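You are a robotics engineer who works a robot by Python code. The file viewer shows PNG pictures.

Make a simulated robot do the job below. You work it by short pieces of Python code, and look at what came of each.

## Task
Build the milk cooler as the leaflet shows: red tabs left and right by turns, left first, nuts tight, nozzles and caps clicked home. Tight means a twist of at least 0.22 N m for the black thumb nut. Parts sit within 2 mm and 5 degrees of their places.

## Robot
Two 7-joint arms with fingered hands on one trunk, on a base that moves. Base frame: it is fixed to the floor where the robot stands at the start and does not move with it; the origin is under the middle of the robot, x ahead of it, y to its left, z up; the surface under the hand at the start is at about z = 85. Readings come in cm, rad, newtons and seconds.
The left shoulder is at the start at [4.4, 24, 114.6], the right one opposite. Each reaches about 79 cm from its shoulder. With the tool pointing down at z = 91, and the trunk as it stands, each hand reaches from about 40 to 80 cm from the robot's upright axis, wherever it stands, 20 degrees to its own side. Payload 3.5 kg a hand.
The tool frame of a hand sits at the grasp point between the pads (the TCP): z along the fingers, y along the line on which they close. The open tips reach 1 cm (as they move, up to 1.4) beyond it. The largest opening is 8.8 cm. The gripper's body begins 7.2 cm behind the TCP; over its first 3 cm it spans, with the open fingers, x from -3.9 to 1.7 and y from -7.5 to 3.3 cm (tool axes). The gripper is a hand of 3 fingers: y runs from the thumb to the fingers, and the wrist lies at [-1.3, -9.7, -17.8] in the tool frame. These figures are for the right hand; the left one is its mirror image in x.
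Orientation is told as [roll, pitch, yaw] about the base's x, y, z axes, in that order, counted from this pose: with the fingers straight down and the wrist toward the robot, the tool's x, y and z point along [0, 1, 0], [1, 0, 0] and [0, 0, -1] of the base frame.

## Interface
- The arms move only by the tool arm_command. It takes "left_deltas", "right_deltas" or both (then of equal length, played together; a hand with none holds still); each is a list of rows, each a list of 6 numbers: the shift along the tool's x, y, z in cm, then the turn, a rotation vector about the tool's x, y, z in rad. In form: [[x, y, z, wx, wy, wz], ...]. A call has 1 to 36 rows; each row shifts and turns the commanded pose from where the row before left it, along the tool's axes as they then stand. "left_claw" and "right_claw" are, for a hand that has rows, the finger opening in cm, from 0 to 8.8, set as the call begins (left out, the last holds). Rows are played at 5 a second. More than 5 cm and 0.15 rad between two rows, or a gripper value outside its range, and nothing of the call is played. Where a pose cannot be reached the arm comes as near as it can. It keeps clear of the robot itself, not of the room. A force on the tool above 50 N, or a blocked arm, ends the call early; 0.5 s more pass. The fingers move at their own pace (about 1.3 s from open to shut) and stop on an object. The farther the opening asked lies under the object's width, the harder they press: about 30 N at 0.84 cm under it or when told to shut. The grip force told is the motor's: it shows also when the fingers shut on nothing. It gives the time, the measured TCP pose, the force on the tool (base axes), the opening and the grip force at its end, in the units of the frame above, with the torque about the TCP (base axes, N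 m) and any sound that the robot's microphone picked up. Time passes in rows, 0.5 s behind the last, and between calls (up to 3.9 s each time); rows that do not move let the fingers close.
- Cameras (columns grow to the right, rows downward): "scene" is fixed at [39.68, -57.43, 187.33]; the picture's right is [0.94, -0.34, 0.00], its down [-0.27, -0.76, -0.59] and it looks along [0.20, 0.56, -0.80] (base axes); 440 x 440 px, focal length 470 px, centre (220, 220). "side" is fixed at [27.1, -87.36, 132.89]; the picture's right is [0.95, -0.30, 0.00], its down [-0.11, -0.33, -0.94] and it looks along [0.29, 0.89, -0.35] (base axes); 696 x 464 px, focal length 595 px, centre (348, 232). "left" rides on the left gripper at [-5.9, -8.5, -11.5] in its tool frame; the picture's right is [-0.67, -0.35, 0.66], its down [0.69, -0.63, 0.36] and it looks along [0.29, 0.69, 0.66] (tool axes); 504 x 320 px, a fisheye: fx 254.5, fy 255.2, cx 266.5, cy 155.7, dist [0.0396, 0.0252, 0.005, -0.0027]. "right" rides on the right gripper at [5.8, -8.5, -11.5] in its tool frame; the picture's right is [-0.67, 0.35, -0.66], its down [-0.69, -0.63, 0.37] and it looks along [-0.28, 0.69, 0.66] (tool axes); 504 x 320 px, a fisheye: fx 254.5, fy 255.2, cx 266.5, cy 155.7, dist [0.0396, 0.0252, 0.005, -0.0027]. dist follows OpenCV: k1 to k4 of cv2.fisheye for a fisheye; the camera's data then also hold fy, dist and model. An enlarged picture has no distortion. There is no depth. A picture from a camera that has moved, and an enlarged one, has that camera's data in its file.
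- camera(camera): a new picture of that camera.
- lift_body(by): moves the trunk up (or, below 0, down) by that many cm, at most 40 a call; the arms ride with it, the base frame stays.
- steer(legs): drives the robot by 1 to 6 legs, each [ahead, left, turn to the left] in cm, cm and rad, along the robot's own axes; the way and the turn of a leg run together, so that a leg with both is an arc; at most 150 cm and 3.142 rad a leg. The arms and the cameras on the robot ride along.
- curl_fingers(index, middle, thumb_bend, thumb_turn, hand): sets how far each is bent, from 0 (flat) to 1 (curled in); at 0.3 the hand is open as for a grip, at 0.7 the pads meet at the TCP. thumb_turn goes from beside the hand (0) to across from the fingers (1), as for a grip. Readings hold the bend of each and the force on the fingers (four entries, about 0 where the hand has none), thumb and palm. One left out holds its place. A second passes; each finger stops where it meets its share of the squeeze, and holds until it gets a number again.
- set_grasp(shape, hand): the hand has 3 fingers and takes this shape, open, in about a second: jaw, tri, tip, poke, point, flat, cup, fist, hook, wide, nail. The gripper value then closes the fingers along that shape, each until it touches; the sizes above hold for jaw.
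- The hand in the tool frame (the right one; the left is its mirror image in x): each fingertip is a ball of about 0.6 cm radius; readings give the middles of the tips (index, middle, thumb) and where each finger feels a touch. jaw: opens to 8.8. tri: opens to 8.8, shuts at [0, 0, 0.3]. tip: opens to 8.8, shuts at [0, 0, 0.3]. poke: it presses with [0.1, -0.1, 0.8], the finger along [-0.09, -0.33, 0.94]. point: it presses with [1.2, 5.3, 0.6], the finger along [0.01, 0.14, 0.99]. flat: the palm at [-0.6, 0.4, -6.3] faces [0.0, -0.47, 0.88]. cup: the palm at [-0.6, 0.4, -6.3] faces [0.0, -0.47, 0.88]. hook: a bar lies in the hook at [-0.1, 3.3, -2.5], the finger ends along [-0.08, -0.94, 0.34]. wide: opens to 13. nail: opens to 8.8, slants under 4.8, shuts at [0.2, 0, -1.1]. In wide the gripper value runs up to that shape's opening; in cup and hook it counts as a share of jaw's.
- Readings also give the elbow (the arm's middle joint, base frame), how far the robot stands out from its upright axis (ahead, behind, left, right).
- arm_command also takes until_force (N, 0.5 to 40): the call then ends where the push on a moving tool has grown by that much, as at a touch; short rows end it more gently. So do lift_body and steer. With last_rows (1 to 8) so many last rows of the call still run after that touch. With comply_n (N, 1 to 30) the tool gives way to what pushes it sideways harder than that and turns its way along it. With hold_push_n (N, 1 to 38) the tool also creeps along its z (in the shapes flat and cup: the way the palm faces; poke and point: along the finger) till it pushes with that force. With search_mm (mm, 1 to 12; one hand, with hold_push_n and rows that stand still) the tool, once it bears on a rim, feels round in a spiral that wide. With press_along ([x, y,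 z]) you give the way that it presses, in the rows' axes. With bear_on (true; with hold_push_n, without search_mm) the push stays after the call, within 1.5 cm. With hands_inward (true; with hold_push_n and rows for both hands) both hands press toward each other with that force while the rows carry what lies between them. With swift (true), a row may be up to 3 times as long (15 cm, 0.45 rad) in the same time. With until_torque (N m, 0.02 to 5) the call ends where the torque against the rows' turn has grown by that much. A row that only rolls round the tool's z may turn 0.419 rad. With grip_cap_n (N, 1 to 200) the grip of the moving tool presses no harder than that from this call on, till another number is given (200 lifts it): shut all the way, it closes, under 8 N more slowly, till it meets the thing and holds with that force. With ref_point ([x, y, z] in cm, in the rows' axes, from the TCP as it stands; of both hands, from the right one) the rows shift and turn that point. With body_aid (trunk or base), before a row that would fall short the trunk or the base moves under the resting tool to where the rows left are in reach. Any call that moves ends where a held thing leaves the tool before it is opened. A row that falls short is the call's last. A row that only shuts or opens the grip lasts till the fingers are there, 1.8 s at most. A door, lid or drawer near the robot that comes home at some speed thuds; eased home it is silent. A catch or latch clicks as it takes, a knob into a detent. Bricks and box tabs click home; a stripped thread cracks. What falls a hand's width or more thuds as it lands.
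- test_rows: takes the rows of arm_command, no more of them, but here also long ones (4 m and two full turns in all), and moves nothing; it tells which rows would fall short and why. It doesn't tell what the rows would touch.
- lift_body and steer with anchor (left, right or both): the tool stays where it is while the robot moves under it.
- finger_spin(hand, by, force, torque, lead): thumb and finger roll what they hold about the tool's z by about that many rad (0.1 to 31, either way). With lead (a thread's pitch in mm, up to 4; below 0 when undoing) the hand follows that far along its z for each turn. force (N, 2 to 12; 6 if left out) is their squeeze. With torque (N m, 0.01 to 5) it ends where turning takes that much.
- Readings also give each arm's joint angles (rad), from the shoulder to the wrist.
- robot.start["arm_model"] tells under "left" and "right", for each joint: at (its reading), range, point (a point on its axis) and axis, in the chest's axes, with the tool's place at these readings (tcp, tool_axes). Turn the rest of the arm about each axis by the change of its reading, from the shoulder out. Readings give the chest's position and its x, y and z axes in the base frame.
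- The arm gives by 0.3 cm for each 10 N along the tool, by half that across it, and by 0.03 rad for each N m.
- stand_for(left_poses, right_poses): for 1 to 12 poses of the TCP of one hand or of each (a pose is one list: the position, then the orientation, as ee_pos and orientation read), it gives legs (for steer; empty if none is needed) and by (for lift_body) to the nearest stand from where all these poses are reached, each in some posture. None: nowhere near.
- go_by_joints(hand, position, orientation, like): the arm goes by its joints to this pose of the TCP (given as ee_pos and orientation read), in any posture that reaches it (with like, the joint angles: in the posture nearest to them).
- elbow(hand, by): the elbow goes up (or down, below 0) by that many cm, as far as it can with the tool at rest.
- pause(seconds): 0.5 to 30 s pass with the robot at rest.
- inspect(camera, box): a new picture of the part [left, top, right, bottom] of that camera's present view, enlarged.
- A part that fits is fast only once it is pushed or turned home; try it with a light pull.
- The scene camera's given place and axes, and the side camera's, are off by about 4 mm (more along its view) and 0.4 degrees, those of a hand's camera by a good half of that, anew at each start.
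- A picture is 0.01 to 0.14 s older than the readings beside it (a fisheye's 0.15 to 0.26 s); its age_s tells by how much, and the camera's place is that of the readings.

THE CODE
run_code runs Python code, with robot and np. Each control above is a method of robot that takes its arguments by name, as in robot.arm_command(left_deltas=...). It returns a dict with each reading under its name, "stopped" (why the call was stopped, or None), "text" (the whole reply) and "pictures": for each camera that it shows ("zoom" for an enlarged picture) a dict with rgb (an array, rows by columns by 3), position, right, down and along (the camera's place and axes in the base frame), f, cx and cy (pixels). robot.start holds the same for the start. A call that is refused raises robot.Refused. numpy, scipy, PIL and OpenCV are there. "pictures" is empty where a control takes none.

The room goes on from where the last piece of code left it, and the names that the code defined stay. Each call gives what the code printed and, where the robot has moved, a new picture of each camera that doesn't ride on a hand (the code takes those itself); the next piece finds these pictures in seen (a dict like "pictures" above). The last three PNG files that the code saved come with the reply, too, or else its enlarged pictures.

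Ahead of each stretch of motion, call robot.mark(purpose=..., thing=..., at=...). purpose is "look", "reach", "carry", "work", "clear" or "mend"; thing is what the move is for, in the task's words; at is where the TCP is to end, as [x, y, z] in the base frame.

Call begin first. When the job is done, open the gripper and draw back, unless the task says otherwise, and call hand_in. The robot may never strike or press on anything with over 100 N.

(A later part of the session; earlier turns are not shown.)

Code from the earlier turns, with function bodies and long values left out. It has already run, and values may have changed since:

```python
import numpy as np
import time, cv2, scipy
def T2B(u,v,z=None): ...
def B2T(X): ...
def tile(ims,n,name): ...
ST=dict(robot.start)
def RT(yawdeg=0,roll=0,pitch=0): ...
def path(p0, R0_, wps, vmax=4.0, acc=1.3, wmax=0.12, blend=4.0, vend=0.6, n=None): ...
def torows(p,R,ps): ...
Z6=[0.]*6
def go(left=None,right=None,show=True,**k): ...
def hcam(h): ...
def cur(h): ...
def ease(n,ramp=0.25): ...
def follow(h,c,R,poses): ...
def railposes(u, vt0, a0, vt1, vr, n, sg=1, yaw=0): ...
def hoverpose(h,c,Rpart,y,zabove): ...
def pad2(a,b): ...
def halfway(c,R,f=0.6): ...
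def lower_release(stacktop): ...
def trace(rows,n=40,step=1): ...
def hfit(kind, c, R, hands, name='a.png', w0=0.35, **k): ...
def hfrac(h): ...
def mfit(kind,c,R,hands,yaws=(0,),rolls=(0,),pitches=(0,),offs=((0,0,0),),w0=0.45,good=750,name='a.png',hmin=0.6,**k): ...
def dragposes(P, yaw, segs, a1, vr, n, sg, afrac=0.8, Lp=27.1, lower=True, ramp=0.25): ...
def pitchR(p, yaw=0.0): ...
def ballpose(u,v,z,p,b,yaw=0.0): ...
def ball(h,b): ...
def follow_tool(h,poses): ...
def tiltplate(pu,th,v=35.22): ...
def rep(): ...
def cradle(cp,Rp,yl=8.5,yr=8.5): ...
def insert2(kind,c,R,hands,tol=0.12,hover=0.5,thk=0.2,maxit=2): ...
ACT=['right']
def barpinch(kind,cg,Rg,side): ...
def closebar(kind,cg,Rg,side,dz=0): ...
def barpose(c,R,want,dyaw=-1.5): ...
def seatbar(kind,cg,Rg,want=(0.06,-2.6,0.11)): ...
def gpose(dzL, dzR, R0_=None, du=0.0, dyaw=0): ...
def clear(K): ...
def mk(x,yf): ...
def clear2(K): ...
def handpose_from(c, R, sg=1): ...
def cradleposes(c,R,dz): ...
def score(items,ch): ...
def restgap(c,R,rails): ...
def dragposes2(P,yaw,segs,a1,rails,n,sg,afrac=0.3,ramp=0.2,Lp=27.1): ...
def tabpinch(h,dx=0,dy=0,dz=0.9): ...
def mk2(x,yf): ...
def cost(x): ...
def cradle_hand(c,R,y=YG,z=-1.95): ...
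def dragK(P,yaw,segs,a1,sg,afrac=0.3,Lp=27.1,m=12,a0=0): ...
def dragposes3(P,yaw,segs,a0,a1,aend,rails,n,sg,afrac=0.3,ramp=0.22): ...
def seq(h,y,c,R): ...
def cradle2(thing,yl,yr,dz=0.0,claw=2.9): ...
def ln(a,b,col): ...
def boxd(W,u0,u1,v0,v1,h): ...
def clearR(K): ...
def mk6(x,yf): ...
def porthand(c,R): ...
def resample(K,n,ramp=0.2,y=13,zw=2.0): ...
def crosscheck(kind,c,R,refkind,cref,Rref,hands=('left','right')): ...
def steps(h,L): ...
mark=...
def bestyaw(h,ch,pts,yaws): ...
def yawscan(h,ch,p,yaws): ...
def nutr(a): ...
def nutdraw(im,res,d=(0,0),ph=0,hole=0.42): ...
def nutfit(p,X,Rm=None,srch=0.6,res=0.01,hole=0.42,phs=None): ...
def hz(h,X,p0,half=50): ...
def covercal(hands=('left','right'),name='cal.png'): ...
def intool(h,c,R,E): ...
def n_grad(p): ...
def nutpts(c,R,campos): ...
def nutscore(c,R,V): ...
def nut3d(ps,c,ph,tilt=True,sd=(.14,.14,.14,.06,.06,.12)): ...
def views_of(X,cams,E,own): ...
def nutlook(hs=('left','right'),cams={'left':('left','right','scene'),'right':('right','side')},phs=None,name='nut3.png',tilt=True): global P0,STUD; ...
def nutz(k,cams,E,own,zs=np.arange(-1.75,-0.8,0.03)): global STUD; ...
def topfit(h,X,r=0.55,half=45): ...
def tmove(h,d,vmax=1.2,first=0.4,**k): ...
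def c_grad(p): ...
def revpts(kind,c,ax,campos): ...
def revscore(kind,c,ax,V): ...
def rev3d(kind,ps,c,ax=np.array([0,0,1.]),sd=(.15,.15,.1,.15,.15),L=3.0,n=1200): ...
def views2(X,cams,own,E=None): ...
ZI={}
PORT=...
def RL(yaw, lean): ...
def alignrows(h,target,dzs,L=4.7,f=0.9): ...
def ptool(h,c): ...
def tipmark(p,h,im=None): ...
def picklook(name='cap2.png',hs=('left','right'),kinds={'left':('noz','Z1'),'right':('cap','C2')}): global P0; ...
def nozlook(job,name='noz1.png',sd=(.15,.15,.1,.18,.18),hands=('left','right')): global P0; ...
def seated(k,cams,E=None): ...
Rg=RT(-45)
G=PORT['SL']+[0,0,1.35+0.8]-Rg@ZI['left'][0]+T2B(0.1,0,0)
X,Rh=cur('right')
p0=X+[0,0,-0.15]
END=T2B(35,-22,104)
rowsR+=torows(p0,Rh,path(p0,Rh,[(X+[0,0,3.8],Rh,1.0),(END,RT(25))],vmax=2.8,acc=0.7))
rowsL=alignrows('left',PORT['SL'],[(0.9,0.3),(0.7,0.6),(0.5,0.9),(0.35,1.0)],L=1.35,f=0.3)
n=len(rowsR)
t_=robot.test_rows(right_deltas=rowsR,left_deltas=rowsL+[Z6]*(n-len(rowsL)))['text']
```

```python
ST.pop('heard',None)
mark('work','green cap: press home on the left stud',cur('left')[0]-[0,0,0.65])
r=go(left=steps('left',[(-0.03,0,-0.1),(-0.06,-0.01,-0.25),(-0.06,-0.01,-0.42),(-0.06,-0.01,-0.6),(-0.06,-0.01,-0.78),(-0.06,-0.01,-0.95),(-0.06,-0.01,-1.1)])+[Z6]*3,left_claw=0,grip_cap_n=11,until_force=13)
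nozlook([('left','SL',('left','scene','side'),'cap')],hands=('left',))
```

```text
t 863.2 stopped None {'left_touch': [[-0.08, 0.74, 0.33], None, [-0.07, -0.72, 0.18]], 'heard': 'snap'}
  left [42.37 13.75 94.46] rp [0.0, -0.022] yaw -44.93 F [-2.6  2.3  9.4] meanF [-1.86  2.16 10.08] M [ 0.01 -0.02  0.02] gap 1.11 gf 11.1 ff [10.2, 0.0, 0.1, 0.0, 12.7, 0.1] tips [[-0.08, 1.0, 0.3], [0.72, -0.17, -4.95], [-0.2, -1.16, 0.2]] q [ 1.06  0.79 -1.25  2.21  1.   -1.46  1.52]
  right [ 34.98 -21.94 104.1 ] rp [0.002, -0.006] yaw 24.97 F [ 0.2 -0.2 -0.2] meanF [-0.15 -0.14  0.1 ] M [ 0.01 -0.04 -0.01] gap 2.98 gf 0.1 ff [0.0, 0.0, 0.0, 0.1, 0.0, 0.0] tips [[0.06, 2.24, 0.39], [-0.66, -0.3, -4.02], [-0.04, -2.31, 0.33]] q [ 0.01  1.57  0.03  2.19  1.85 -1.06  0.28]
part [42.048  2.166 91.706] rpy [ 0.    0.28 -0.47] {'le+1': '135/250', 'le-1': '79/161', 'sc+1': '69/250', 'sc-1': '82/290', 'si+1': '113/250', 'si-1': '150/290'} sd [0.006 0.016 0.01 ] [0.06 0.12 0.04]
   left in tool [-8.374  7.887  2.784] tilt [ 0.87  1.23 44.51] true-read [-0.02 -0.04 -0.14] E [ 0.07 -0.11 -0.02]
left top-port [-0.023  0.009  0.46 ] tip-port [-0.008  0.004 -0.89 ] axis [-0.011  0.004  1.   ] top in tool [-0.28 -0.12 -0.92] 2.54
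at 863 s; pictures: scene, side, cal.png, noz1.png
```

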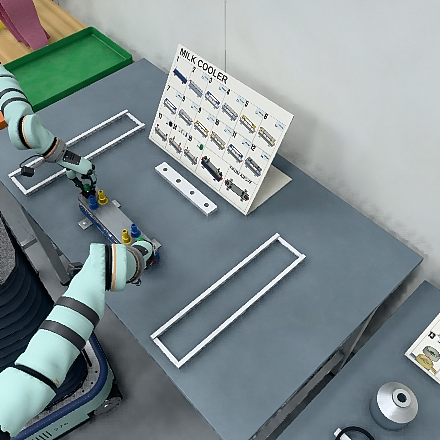

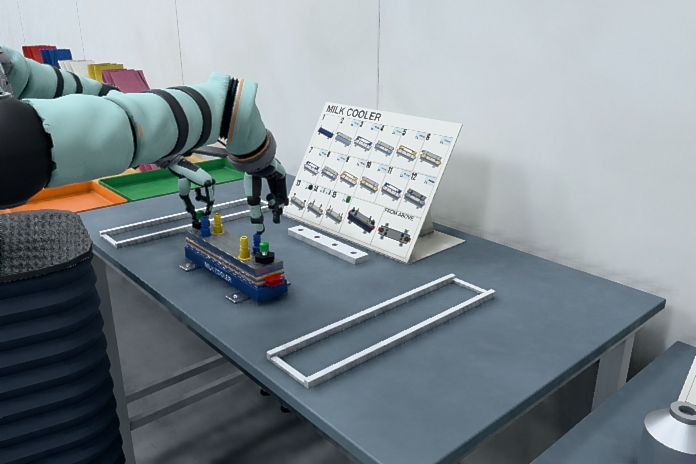

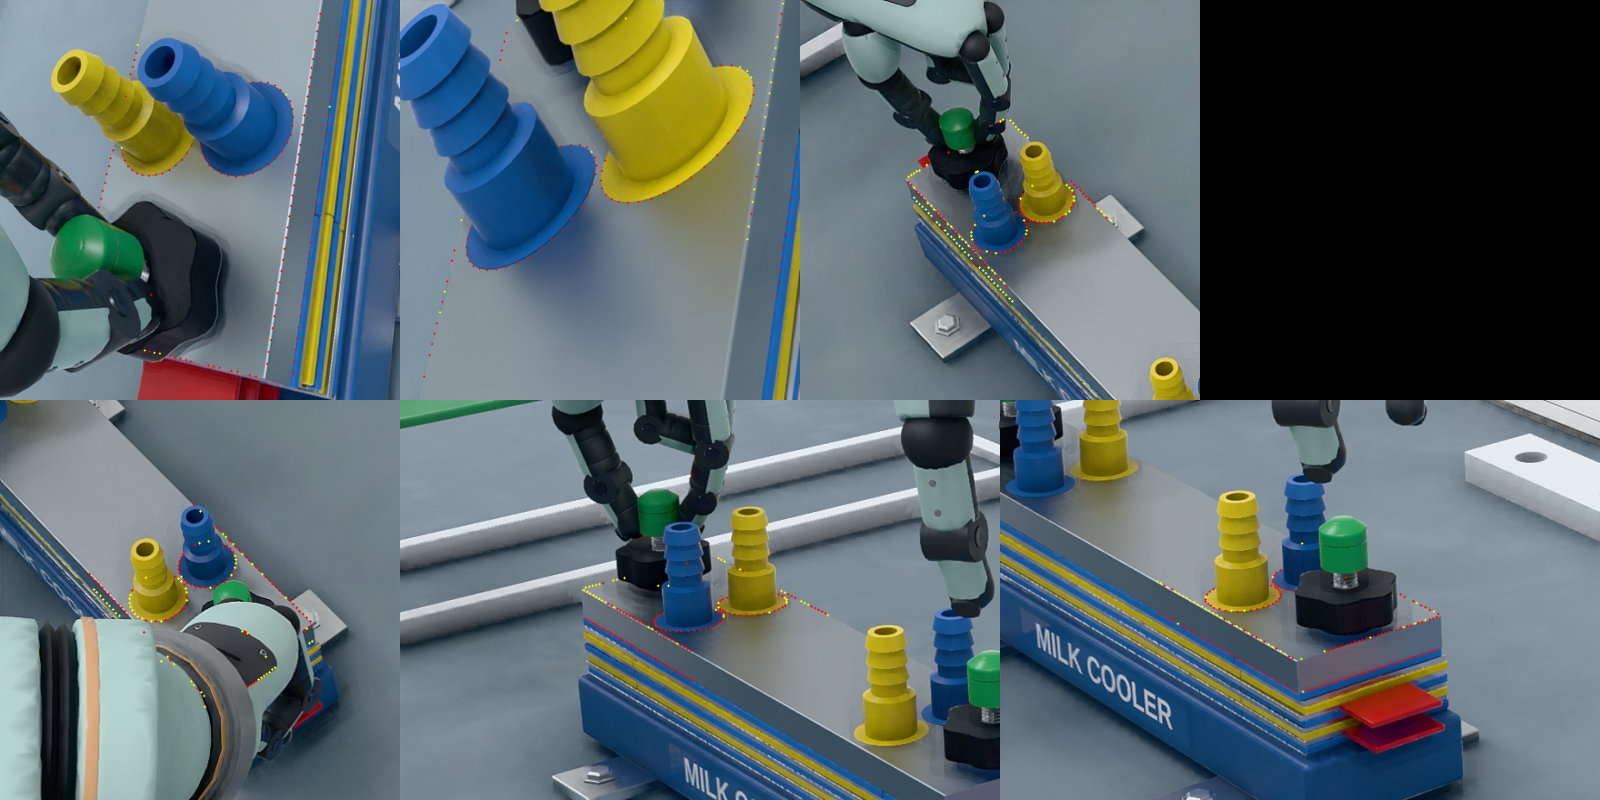

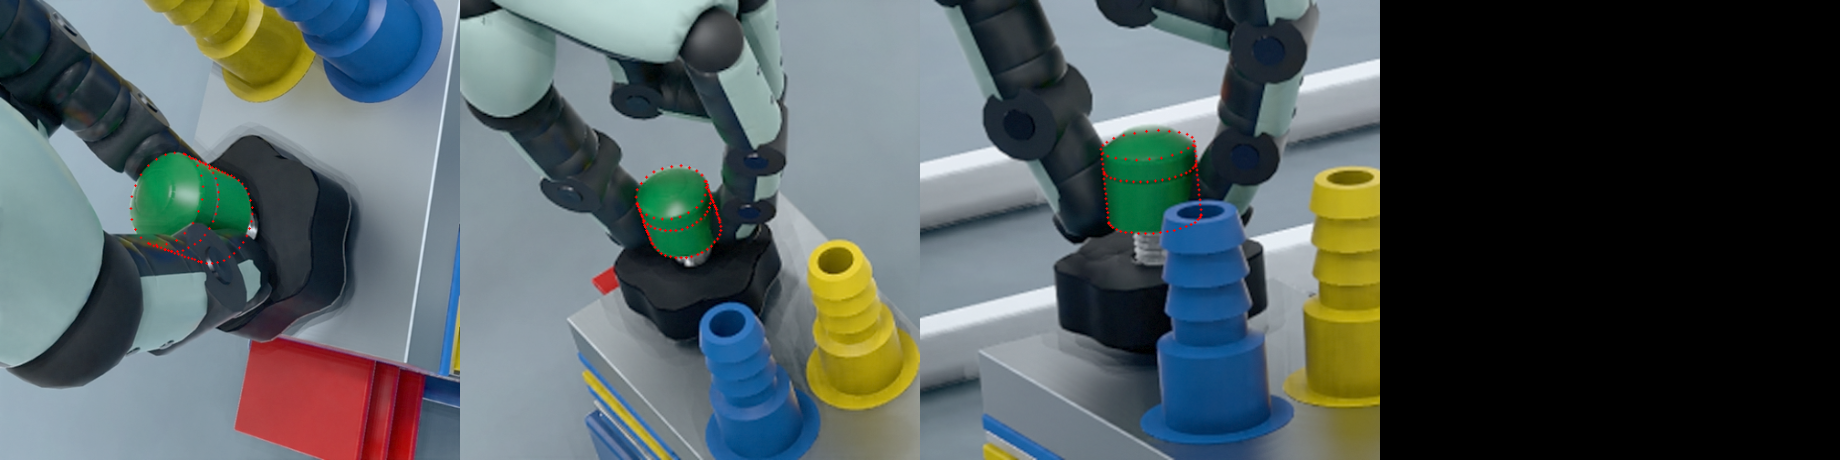

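```python
ST.pop('heard',None)
mark('work','green cap (left): light pull check',cur('left')[0]+[0,0,0.3])
r=go(left=steps('left',[(-0.02,0.02,0.27),(-0.04,0.04,0.52),(-0.05,0.05,0.67)])+[Z6]*3)
nozlook([('left','SL',('left','scene','side'),'cap')],hands=('left',))
```

```text
t 864.5 stopped None {'left_touch': [[-0.08, 0.67, 0.36], None, [-0.12, -0.76, 0.2]]}
  left [42.45 13.76 94.58] rp [-0.001, -0.022] yaw -44.87 F [-0.6  0.7 -2.5] meanF [-1.51  0.83 -1.78] M [-0.03 -0.02  0.02] gap 1.05 gf 11.0 ff [9.1, 0.1, 0.0, 0.1, 10.8, 0.0] tips [[-0.08, 1.0, 0.3], [0.72, -0.17, -4.95], [-0.2, -1.16, 0.2]] q [ 1.06  0.79 -1.25  2.22  1.01 -1.48  1.52]
  right [ 35.09 -22.01 104.14] rp [0.004, -0.006] yaw 24.97 F [ 0.4  0.1 -0.2] meanF [-0.11  0.19 -0.08] M [ 0.03  0.01 -0.01] gap 2.98 gf 0.0 ff [0.1, 0.1, 0.0, 0.1, 0.0, 0.0] tips [[0.06, 2.24, 0.39], [-0.66, -0.3, -4.02], [-0.04, -2.31, 0.33]] q [ 0.    1.57  0.04  2.19  1.85 -1.06  0.28]
part [42.051  2.174 91.702] rpy [ 0.01  0.26 -0.41] {'le+1': '137/250', 'le-1': '96/171', 'sc+1': '82/250', 'sc-1': '63/290', 'si+1': '106/250', 'si-1': '157/290'} sd [0.006 0.016 0.01 ] [0.06 0.11 0.04]
   left in tool [-8.367  7.876  3.031] tilt [ 0.78  1.01 44.52] true-read [-0.1  -0.05  0.  ] E [ 0.03 -0.16  0.12]
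left top-port [0.005 0.021 0.459] tip-port [-0.018  0.013 -0.891] axis [0.017 0.006 1.   ] top in tool [-0.25 -0.12 -0.65] 2.498
at 865 s; pictures: scene, side, cal.png, noz1.png
```

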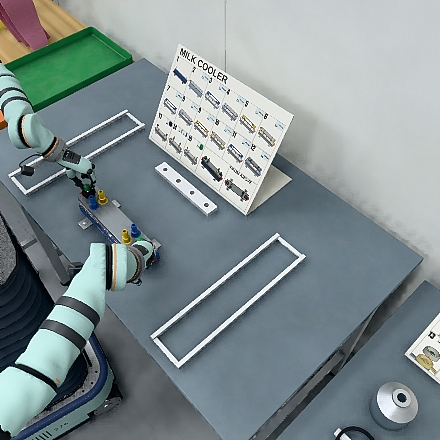

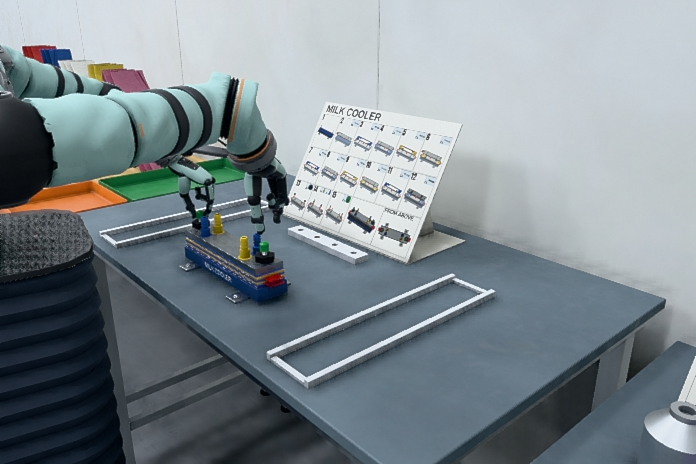

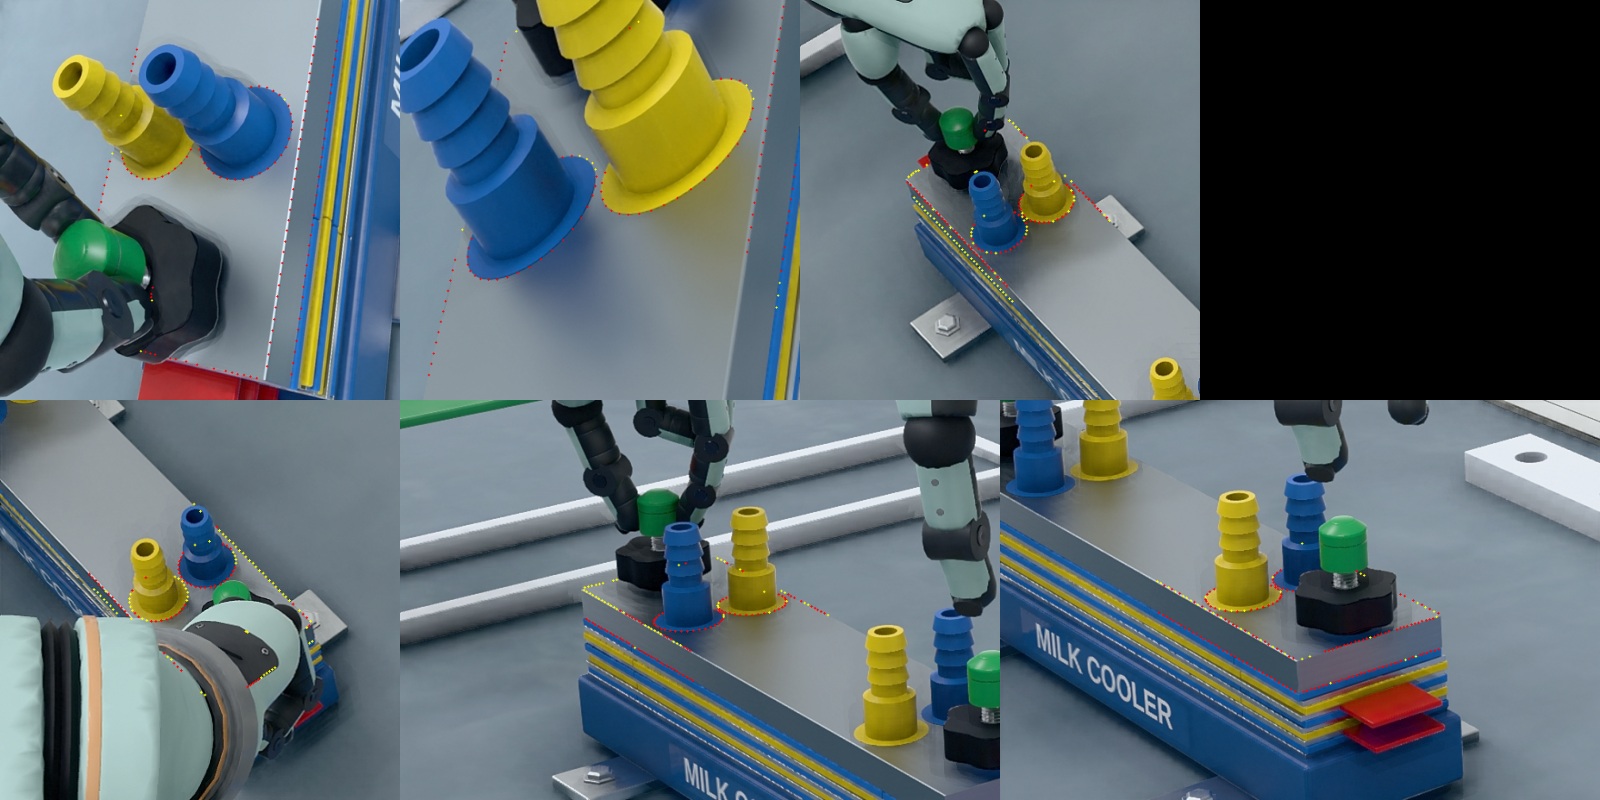

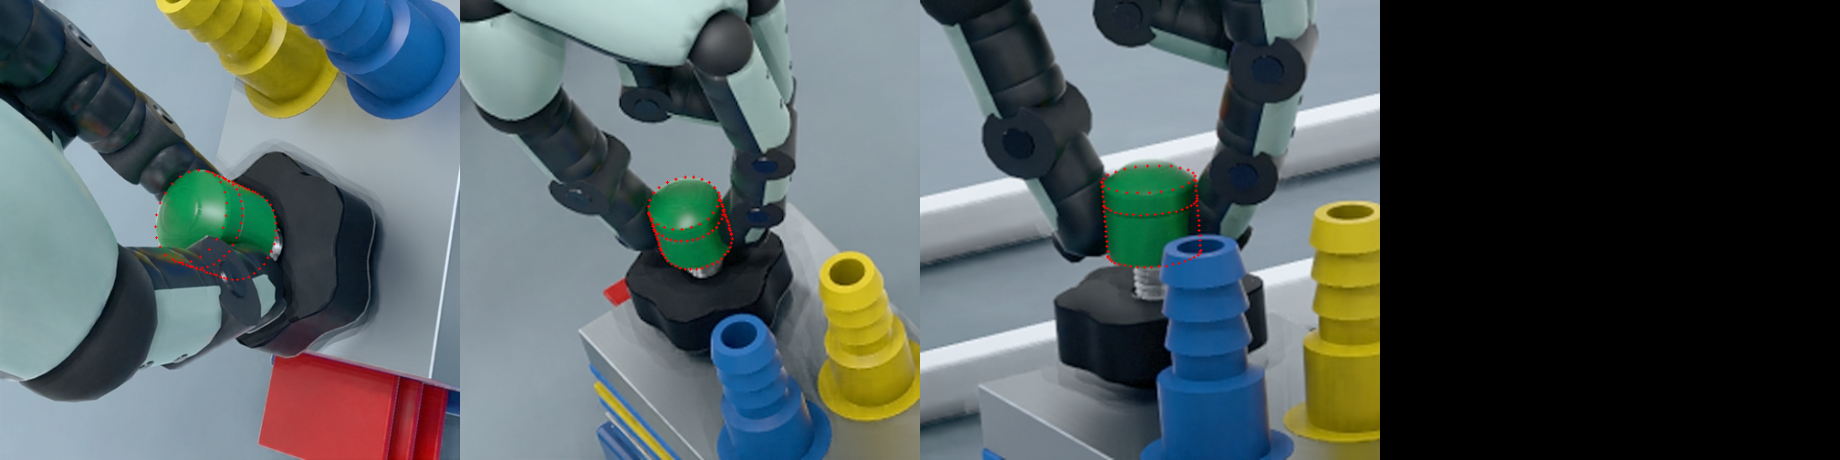

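```python
ST.pop('heard',None)
X,Rh=cur('left')
rowsL=steps('left',[(0,0,-0.05),(0,0,-0.05),(0,0,-0.05)])
p0=X+[0,0,-0.05]
END=T2B(37,27,105)
rowsL+=torows(p0,Rh,path(p0,Rh,[(X+[0,0,4.0],Rh,1.0),(END,RT(-40))],vmax=2.8,acc=0.7))
trace({'left':rowsL})
t_=robot.test_rows(left_deltas=rowsL)['text'];print(t_[:100])
if t_.startswith('every row'):
    mark('clear','green cap (left)',END)
    r=go(left=rowsL,left_claw=3.0)
```

```text
left [[42.4, 13.8, 94.5], [42.4, 13.8, 94.5], [42.4, 13.8, 94.5], [42.4, 13.8, 95.2], [42.4, 13.8, 96.5], [42.4, 14.0, 98.4], [41.5, 16.1, 99.7], [40.5, 18.4, 100.8], [39.6, 20.7, 102.0], [38.7, 22.8, 103.0], [38.1, 24.4, 103.8], [37.5, 25.7, 104.4], [37.2, 26.5, 104.8], [37.0, 27.0, 105.0]]
left hand would fall short: row 10, 11, 12, 13, 14 (row 10: joint 4 at its end (1 is at the shoulder
at 865 s; pictures: scene, side
```

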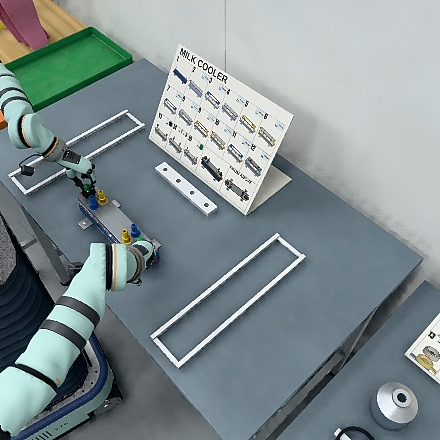

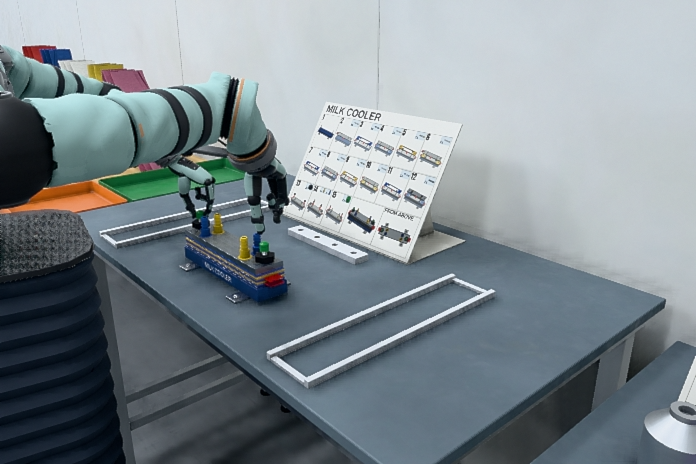

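```python
X,Rh=cur('left');p0=X+[0,0,-0.05]
for e,y in [((42,28,105),-45),((44,28,105),-45),((46,28,105),-45)]:
    END=T2B(*e)
    rowsL=steps('left',[(0,0,-0.05)]*3)+torows(p0,Rh,path(p0,Rh,[(X+[0,0,4.0],Rh,1.0),(END,RT(y))],vmax=2.8,acc=0.7))
    t_=robot.test_rows(left_deltas=rowsL)['text'];print(e,t_[:100])
    if t_.startswith('every row'):
        mark('clear','green cap (left)',END)
        r=go(left=rowsL,left_claw=3.0);break
```

```text
(42, 28, 105) every row is in reach
left fingertips at the last pose, as now bent (base frame): [[28.2, 41.9, 104.
t 868.8 stopped None {}
  left [ 41.84  27.96 105.13] rp [0.002, -0.005] yaw -44.99 F [-0.7 -0.4 -0.1] meanF None M [-0.04 -0.05  0.03] gap 2.92 gf 0.0 ff [0.0, 0.0, 0.1, 0.0, 0.0, 0.0] tips [[0.02, 2.05, 0.33], [0.66, -0.2, -3.91], [-0.02, -2.25, 0.28]] q [ 0.72  1.26 -0.56  2.52  1.53 -1.53  1.18]
  right [ 35.07 -21.96 104.14] rp [0.004, -0.006] yaw 24.97 F [-0.7 -0.2  0. ] meanF None M [ 0.02 -0.03  0.  ] gap 2.98 gf 0.0 ff [0.0, 0.1, 0.0, 0.1, 0.0, 0.0] tips [[0.06, 2.24, 0.39], [-0.66, -0.3, -4.02], [-0.04, -2.31, 0.33]] q [ 0.01  1.57  0.03  2.19  1.84 -1.05  0.28]
at 869 s; pictures: scene, side
```

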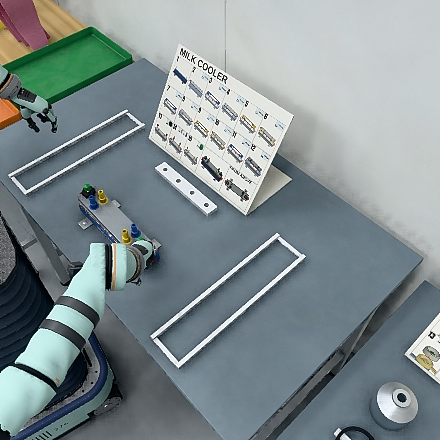

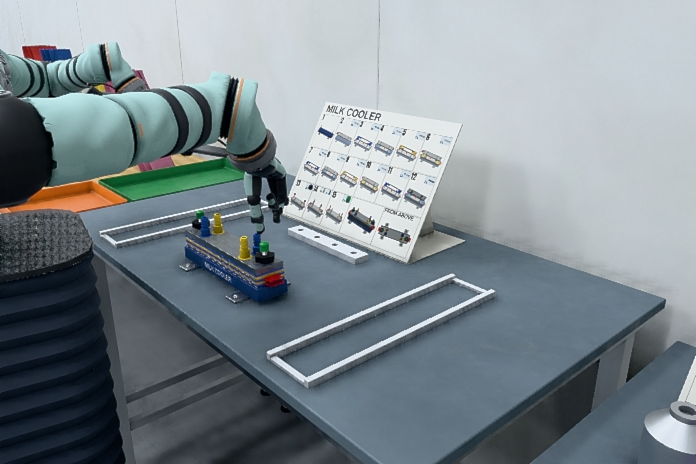

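```python
c,R,E=covercal(('left','right'));P0={h:hcam(h) for h in ACT}
out=[]
for k in ['BL','FL','BR','FR']: out+=seated(k,('left','right','scene','side'),E)[:3]
for k in ['SL','SR']:
    X0=PORT[k]+[0,0,0.45]
    c2,a2,o,s=rev3d('cap',views2(X0-[0,0,0.8],('left','right','side')+(('scene',) if k=='SL' else ()),None,E),X0,sd=(.06,.06,.08,.05,.05),L=1.35)
    print(k,B2T(c2-PORT[k]).round(3),B2T(a2).round(3),round(s,2));out+=o[:3]
tile([cv2.resize(i,(330,330)) for i in out],6,'fin.png')
from PIL import Image
a=robot.inspect(camera='side',box=[170,195,305,310])['pictures']['zoom']['rgb']
b=robot.inspect(camera='side',box=[280,150,430,260])['pictures']['zoom']['rgb']
d=robot.inspect(camera='scene',box=[165,125,265,215])['pictures']['zoom']['rgb']
e=robot.camera(camera='right')['pictures']['right']['rgb'];f=robot.camera(camera='left')['pictures']['left']['rgb']
def H(im,h=640): return cv2.resize(im,(int(im.shape[1]*h/im.shape[0]),h),interpolation=cv2.INTER_CUBIC)
Image.fromarray(np.hstack([H(a),H(b),H(d)])).save('fin2.png')
Image.fromarray(np.hstack([H(f),H(e)])).save('fin3.png')
```

```text
part [42.052  2.17  91.7  ] rpy [-0.02  0.3  -0.43] {'le+1': '178/266', 'le-1': '100/150', 'ri+1': '77/143', 'ri-1': '167/290', 'sc+1': '78/250', 'sc-1': '61/290', 'si+1': '99/250', 'si-1': '157/290'} sd [0.006 0.017 0.01 ] [0.05 0.09 0.03]
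   left in tool [-18.116  18.293  13.556] tilt [ 0.14  0.6  44.64] true-read [ 0.05 -0.    0.06] E [ 0.14 -0.19  0.21]
   right in tool [18.79  16.65  12.561] tilt [ -0.21   0.43 -25.53] true-read [-0.16  0.01  0.02] E [-0.07  0.13  0.07]
BL top-port [ 0.12  -0.102  3.737] axis [ 0.02  -0.035  0.999] 3.33
FL top-port [0.05  0.018 3.717] axis [ 0.002 -0.01   1.   ] 3.11
BR top-port [-0.017  0.019  3.706] axis [ 0.002 -0.003  1.   ] 2.74
FR top-port [0.007 0.04  3.71 ] axis [0.004 0.001 1.   ] 3.15
SL [-0.004  0.004  0.466] [ 0.002 -0.011  1.   ] 2.89
SR [-0.02   0.005  0.458] [0.02  0.028 0.999] 1.99
at 869 s; pictures: cal.png, fin.png
```

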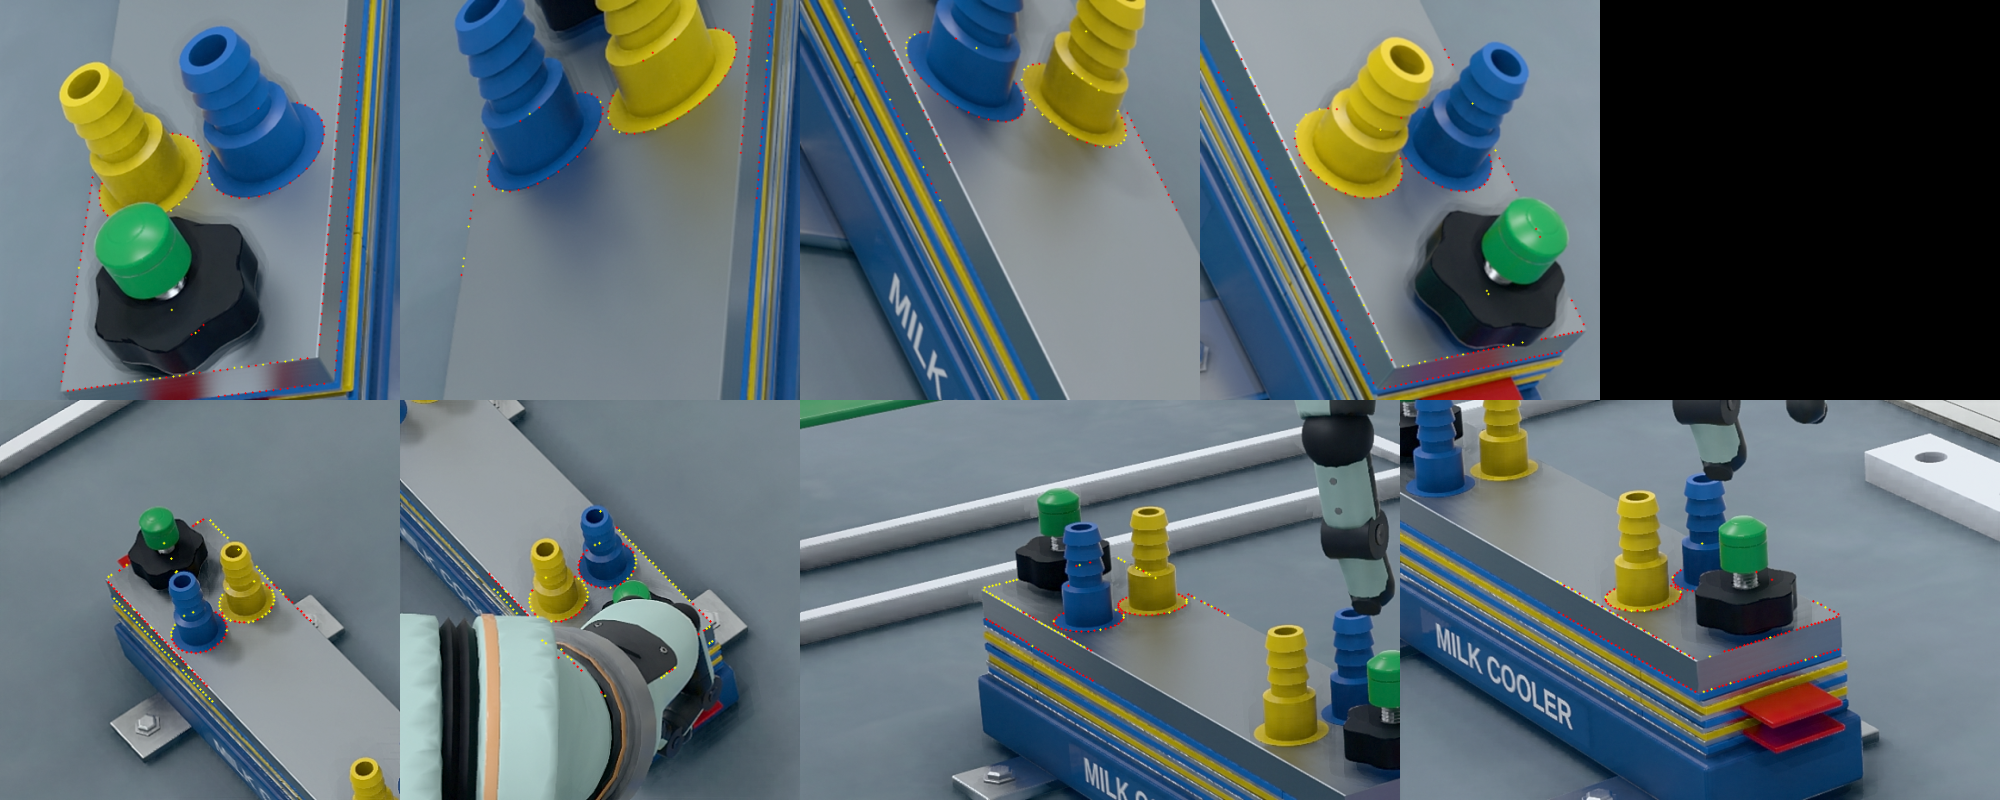

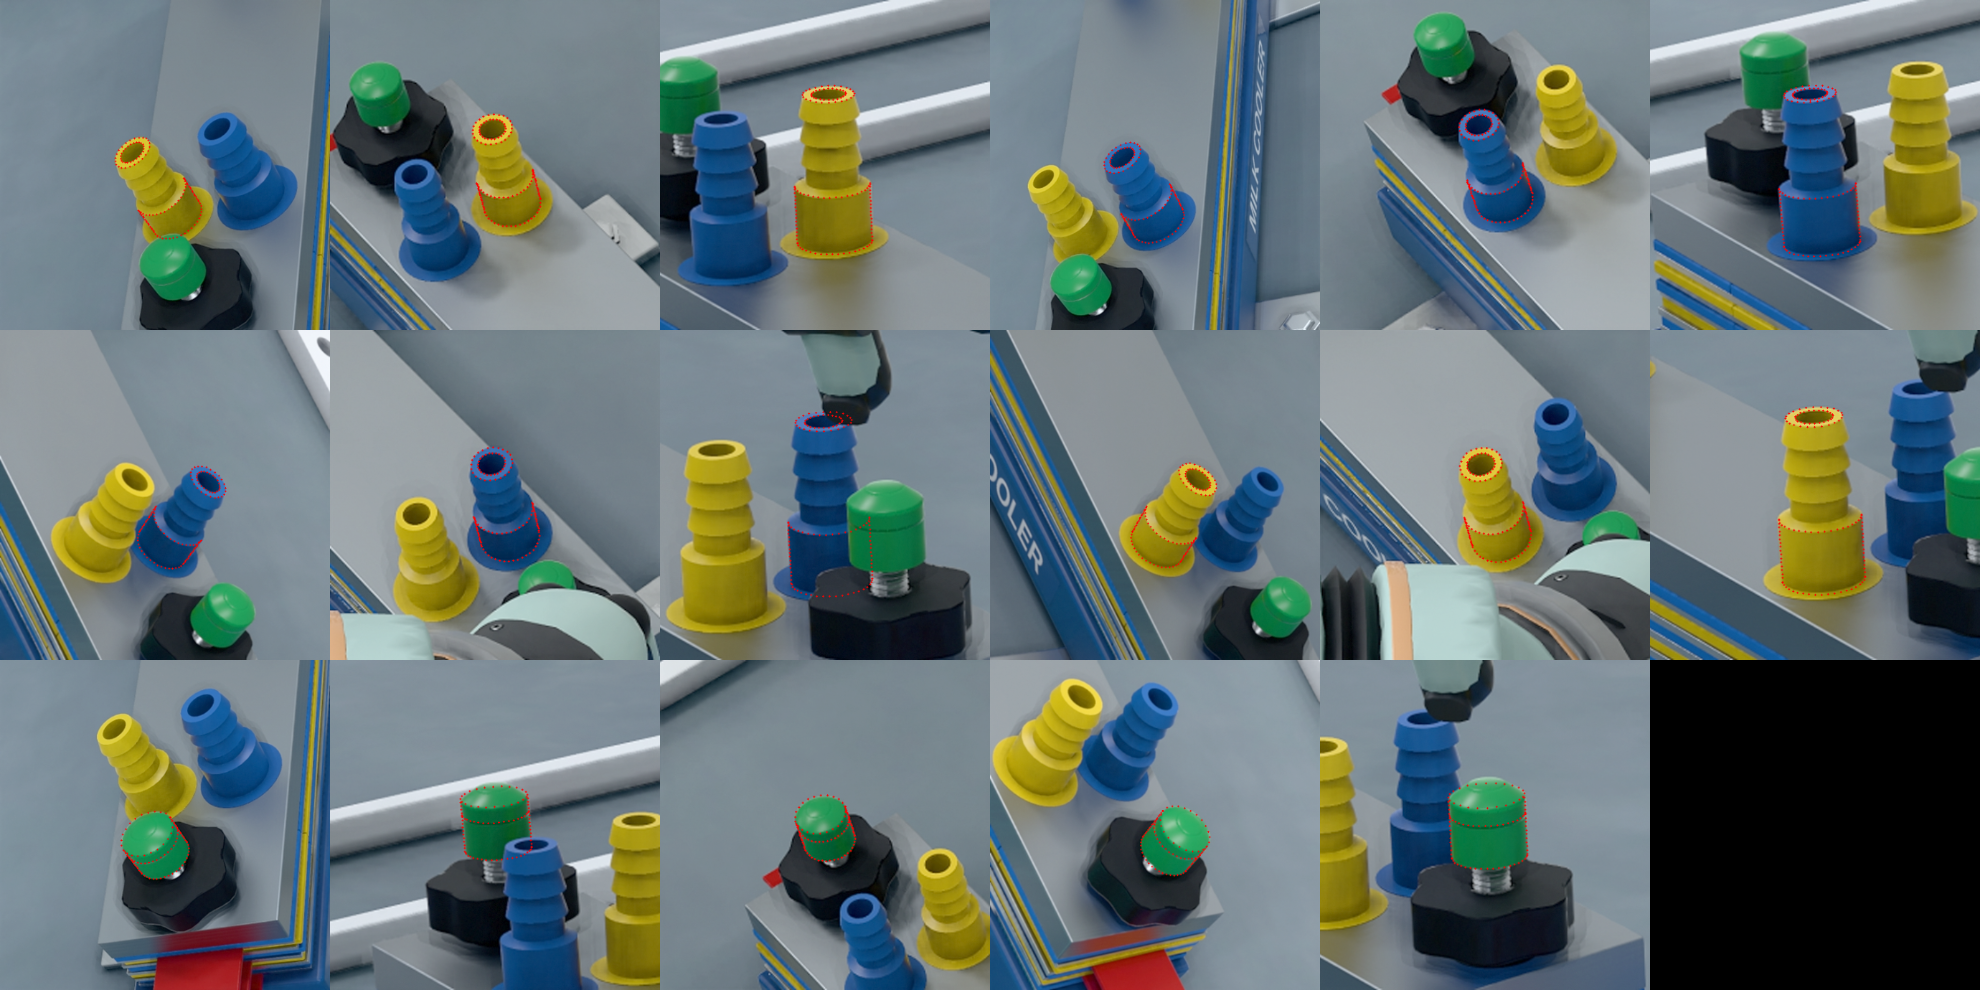

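View /workdir/runs/start0/fin2.png

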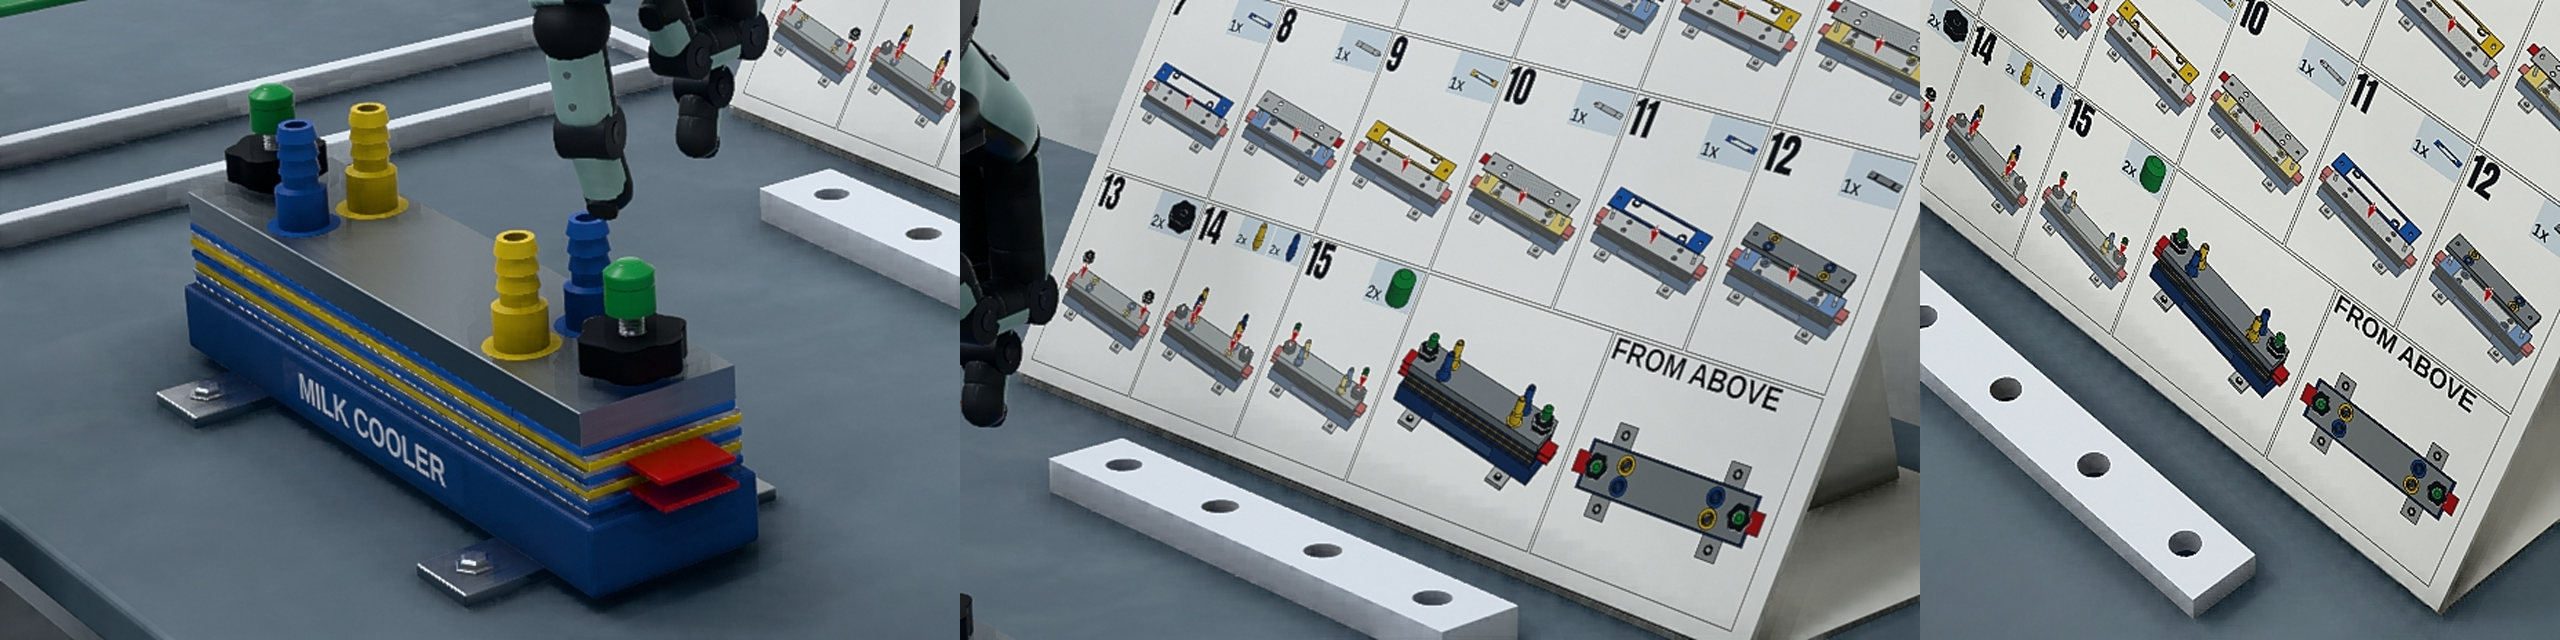

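View /workdir/runs/start0/fin3.png

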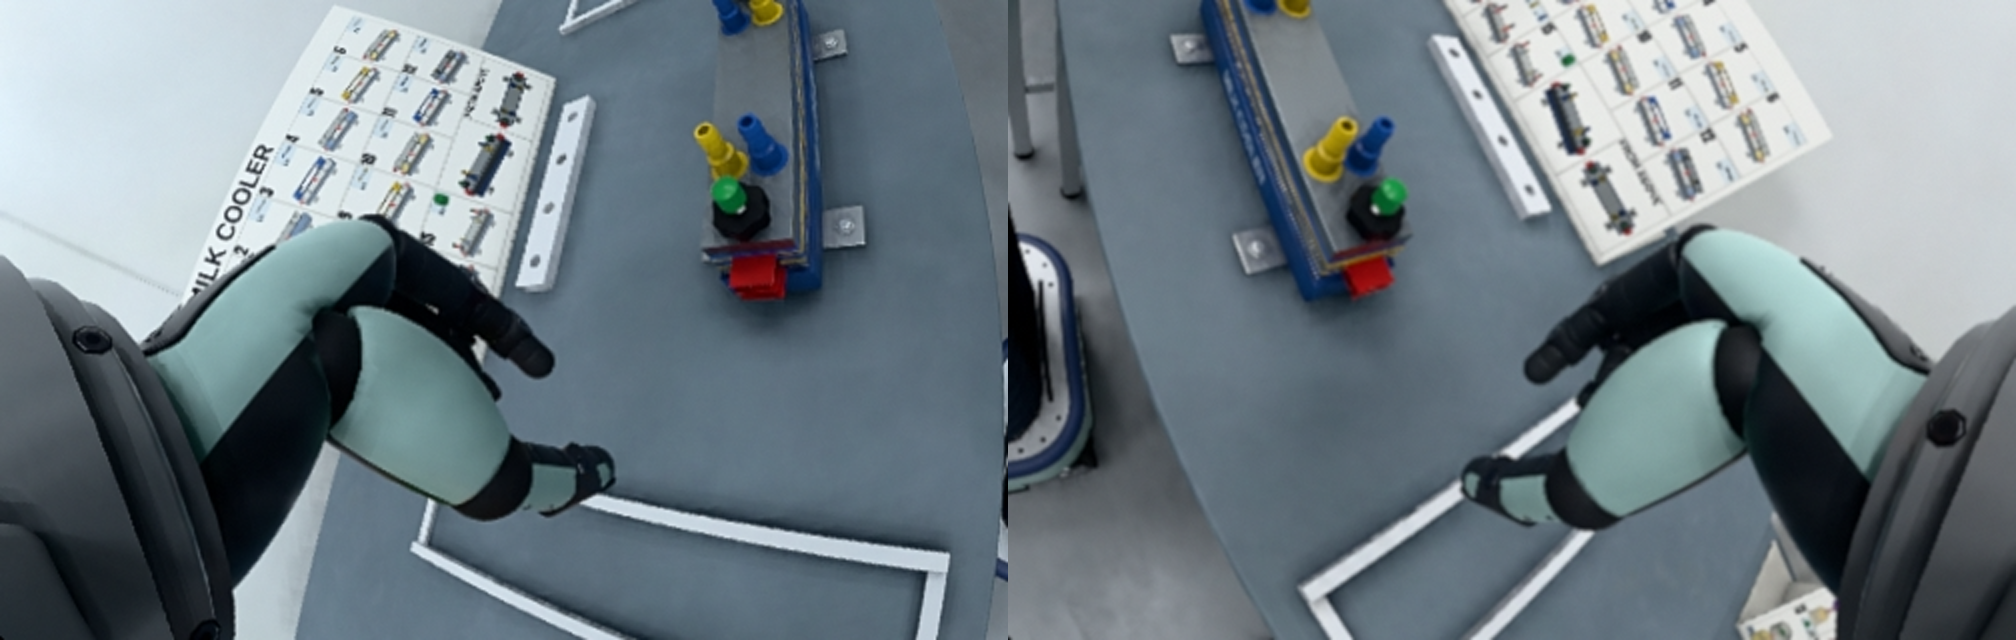

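Request:
hand_in()

```text
Handed in.
```

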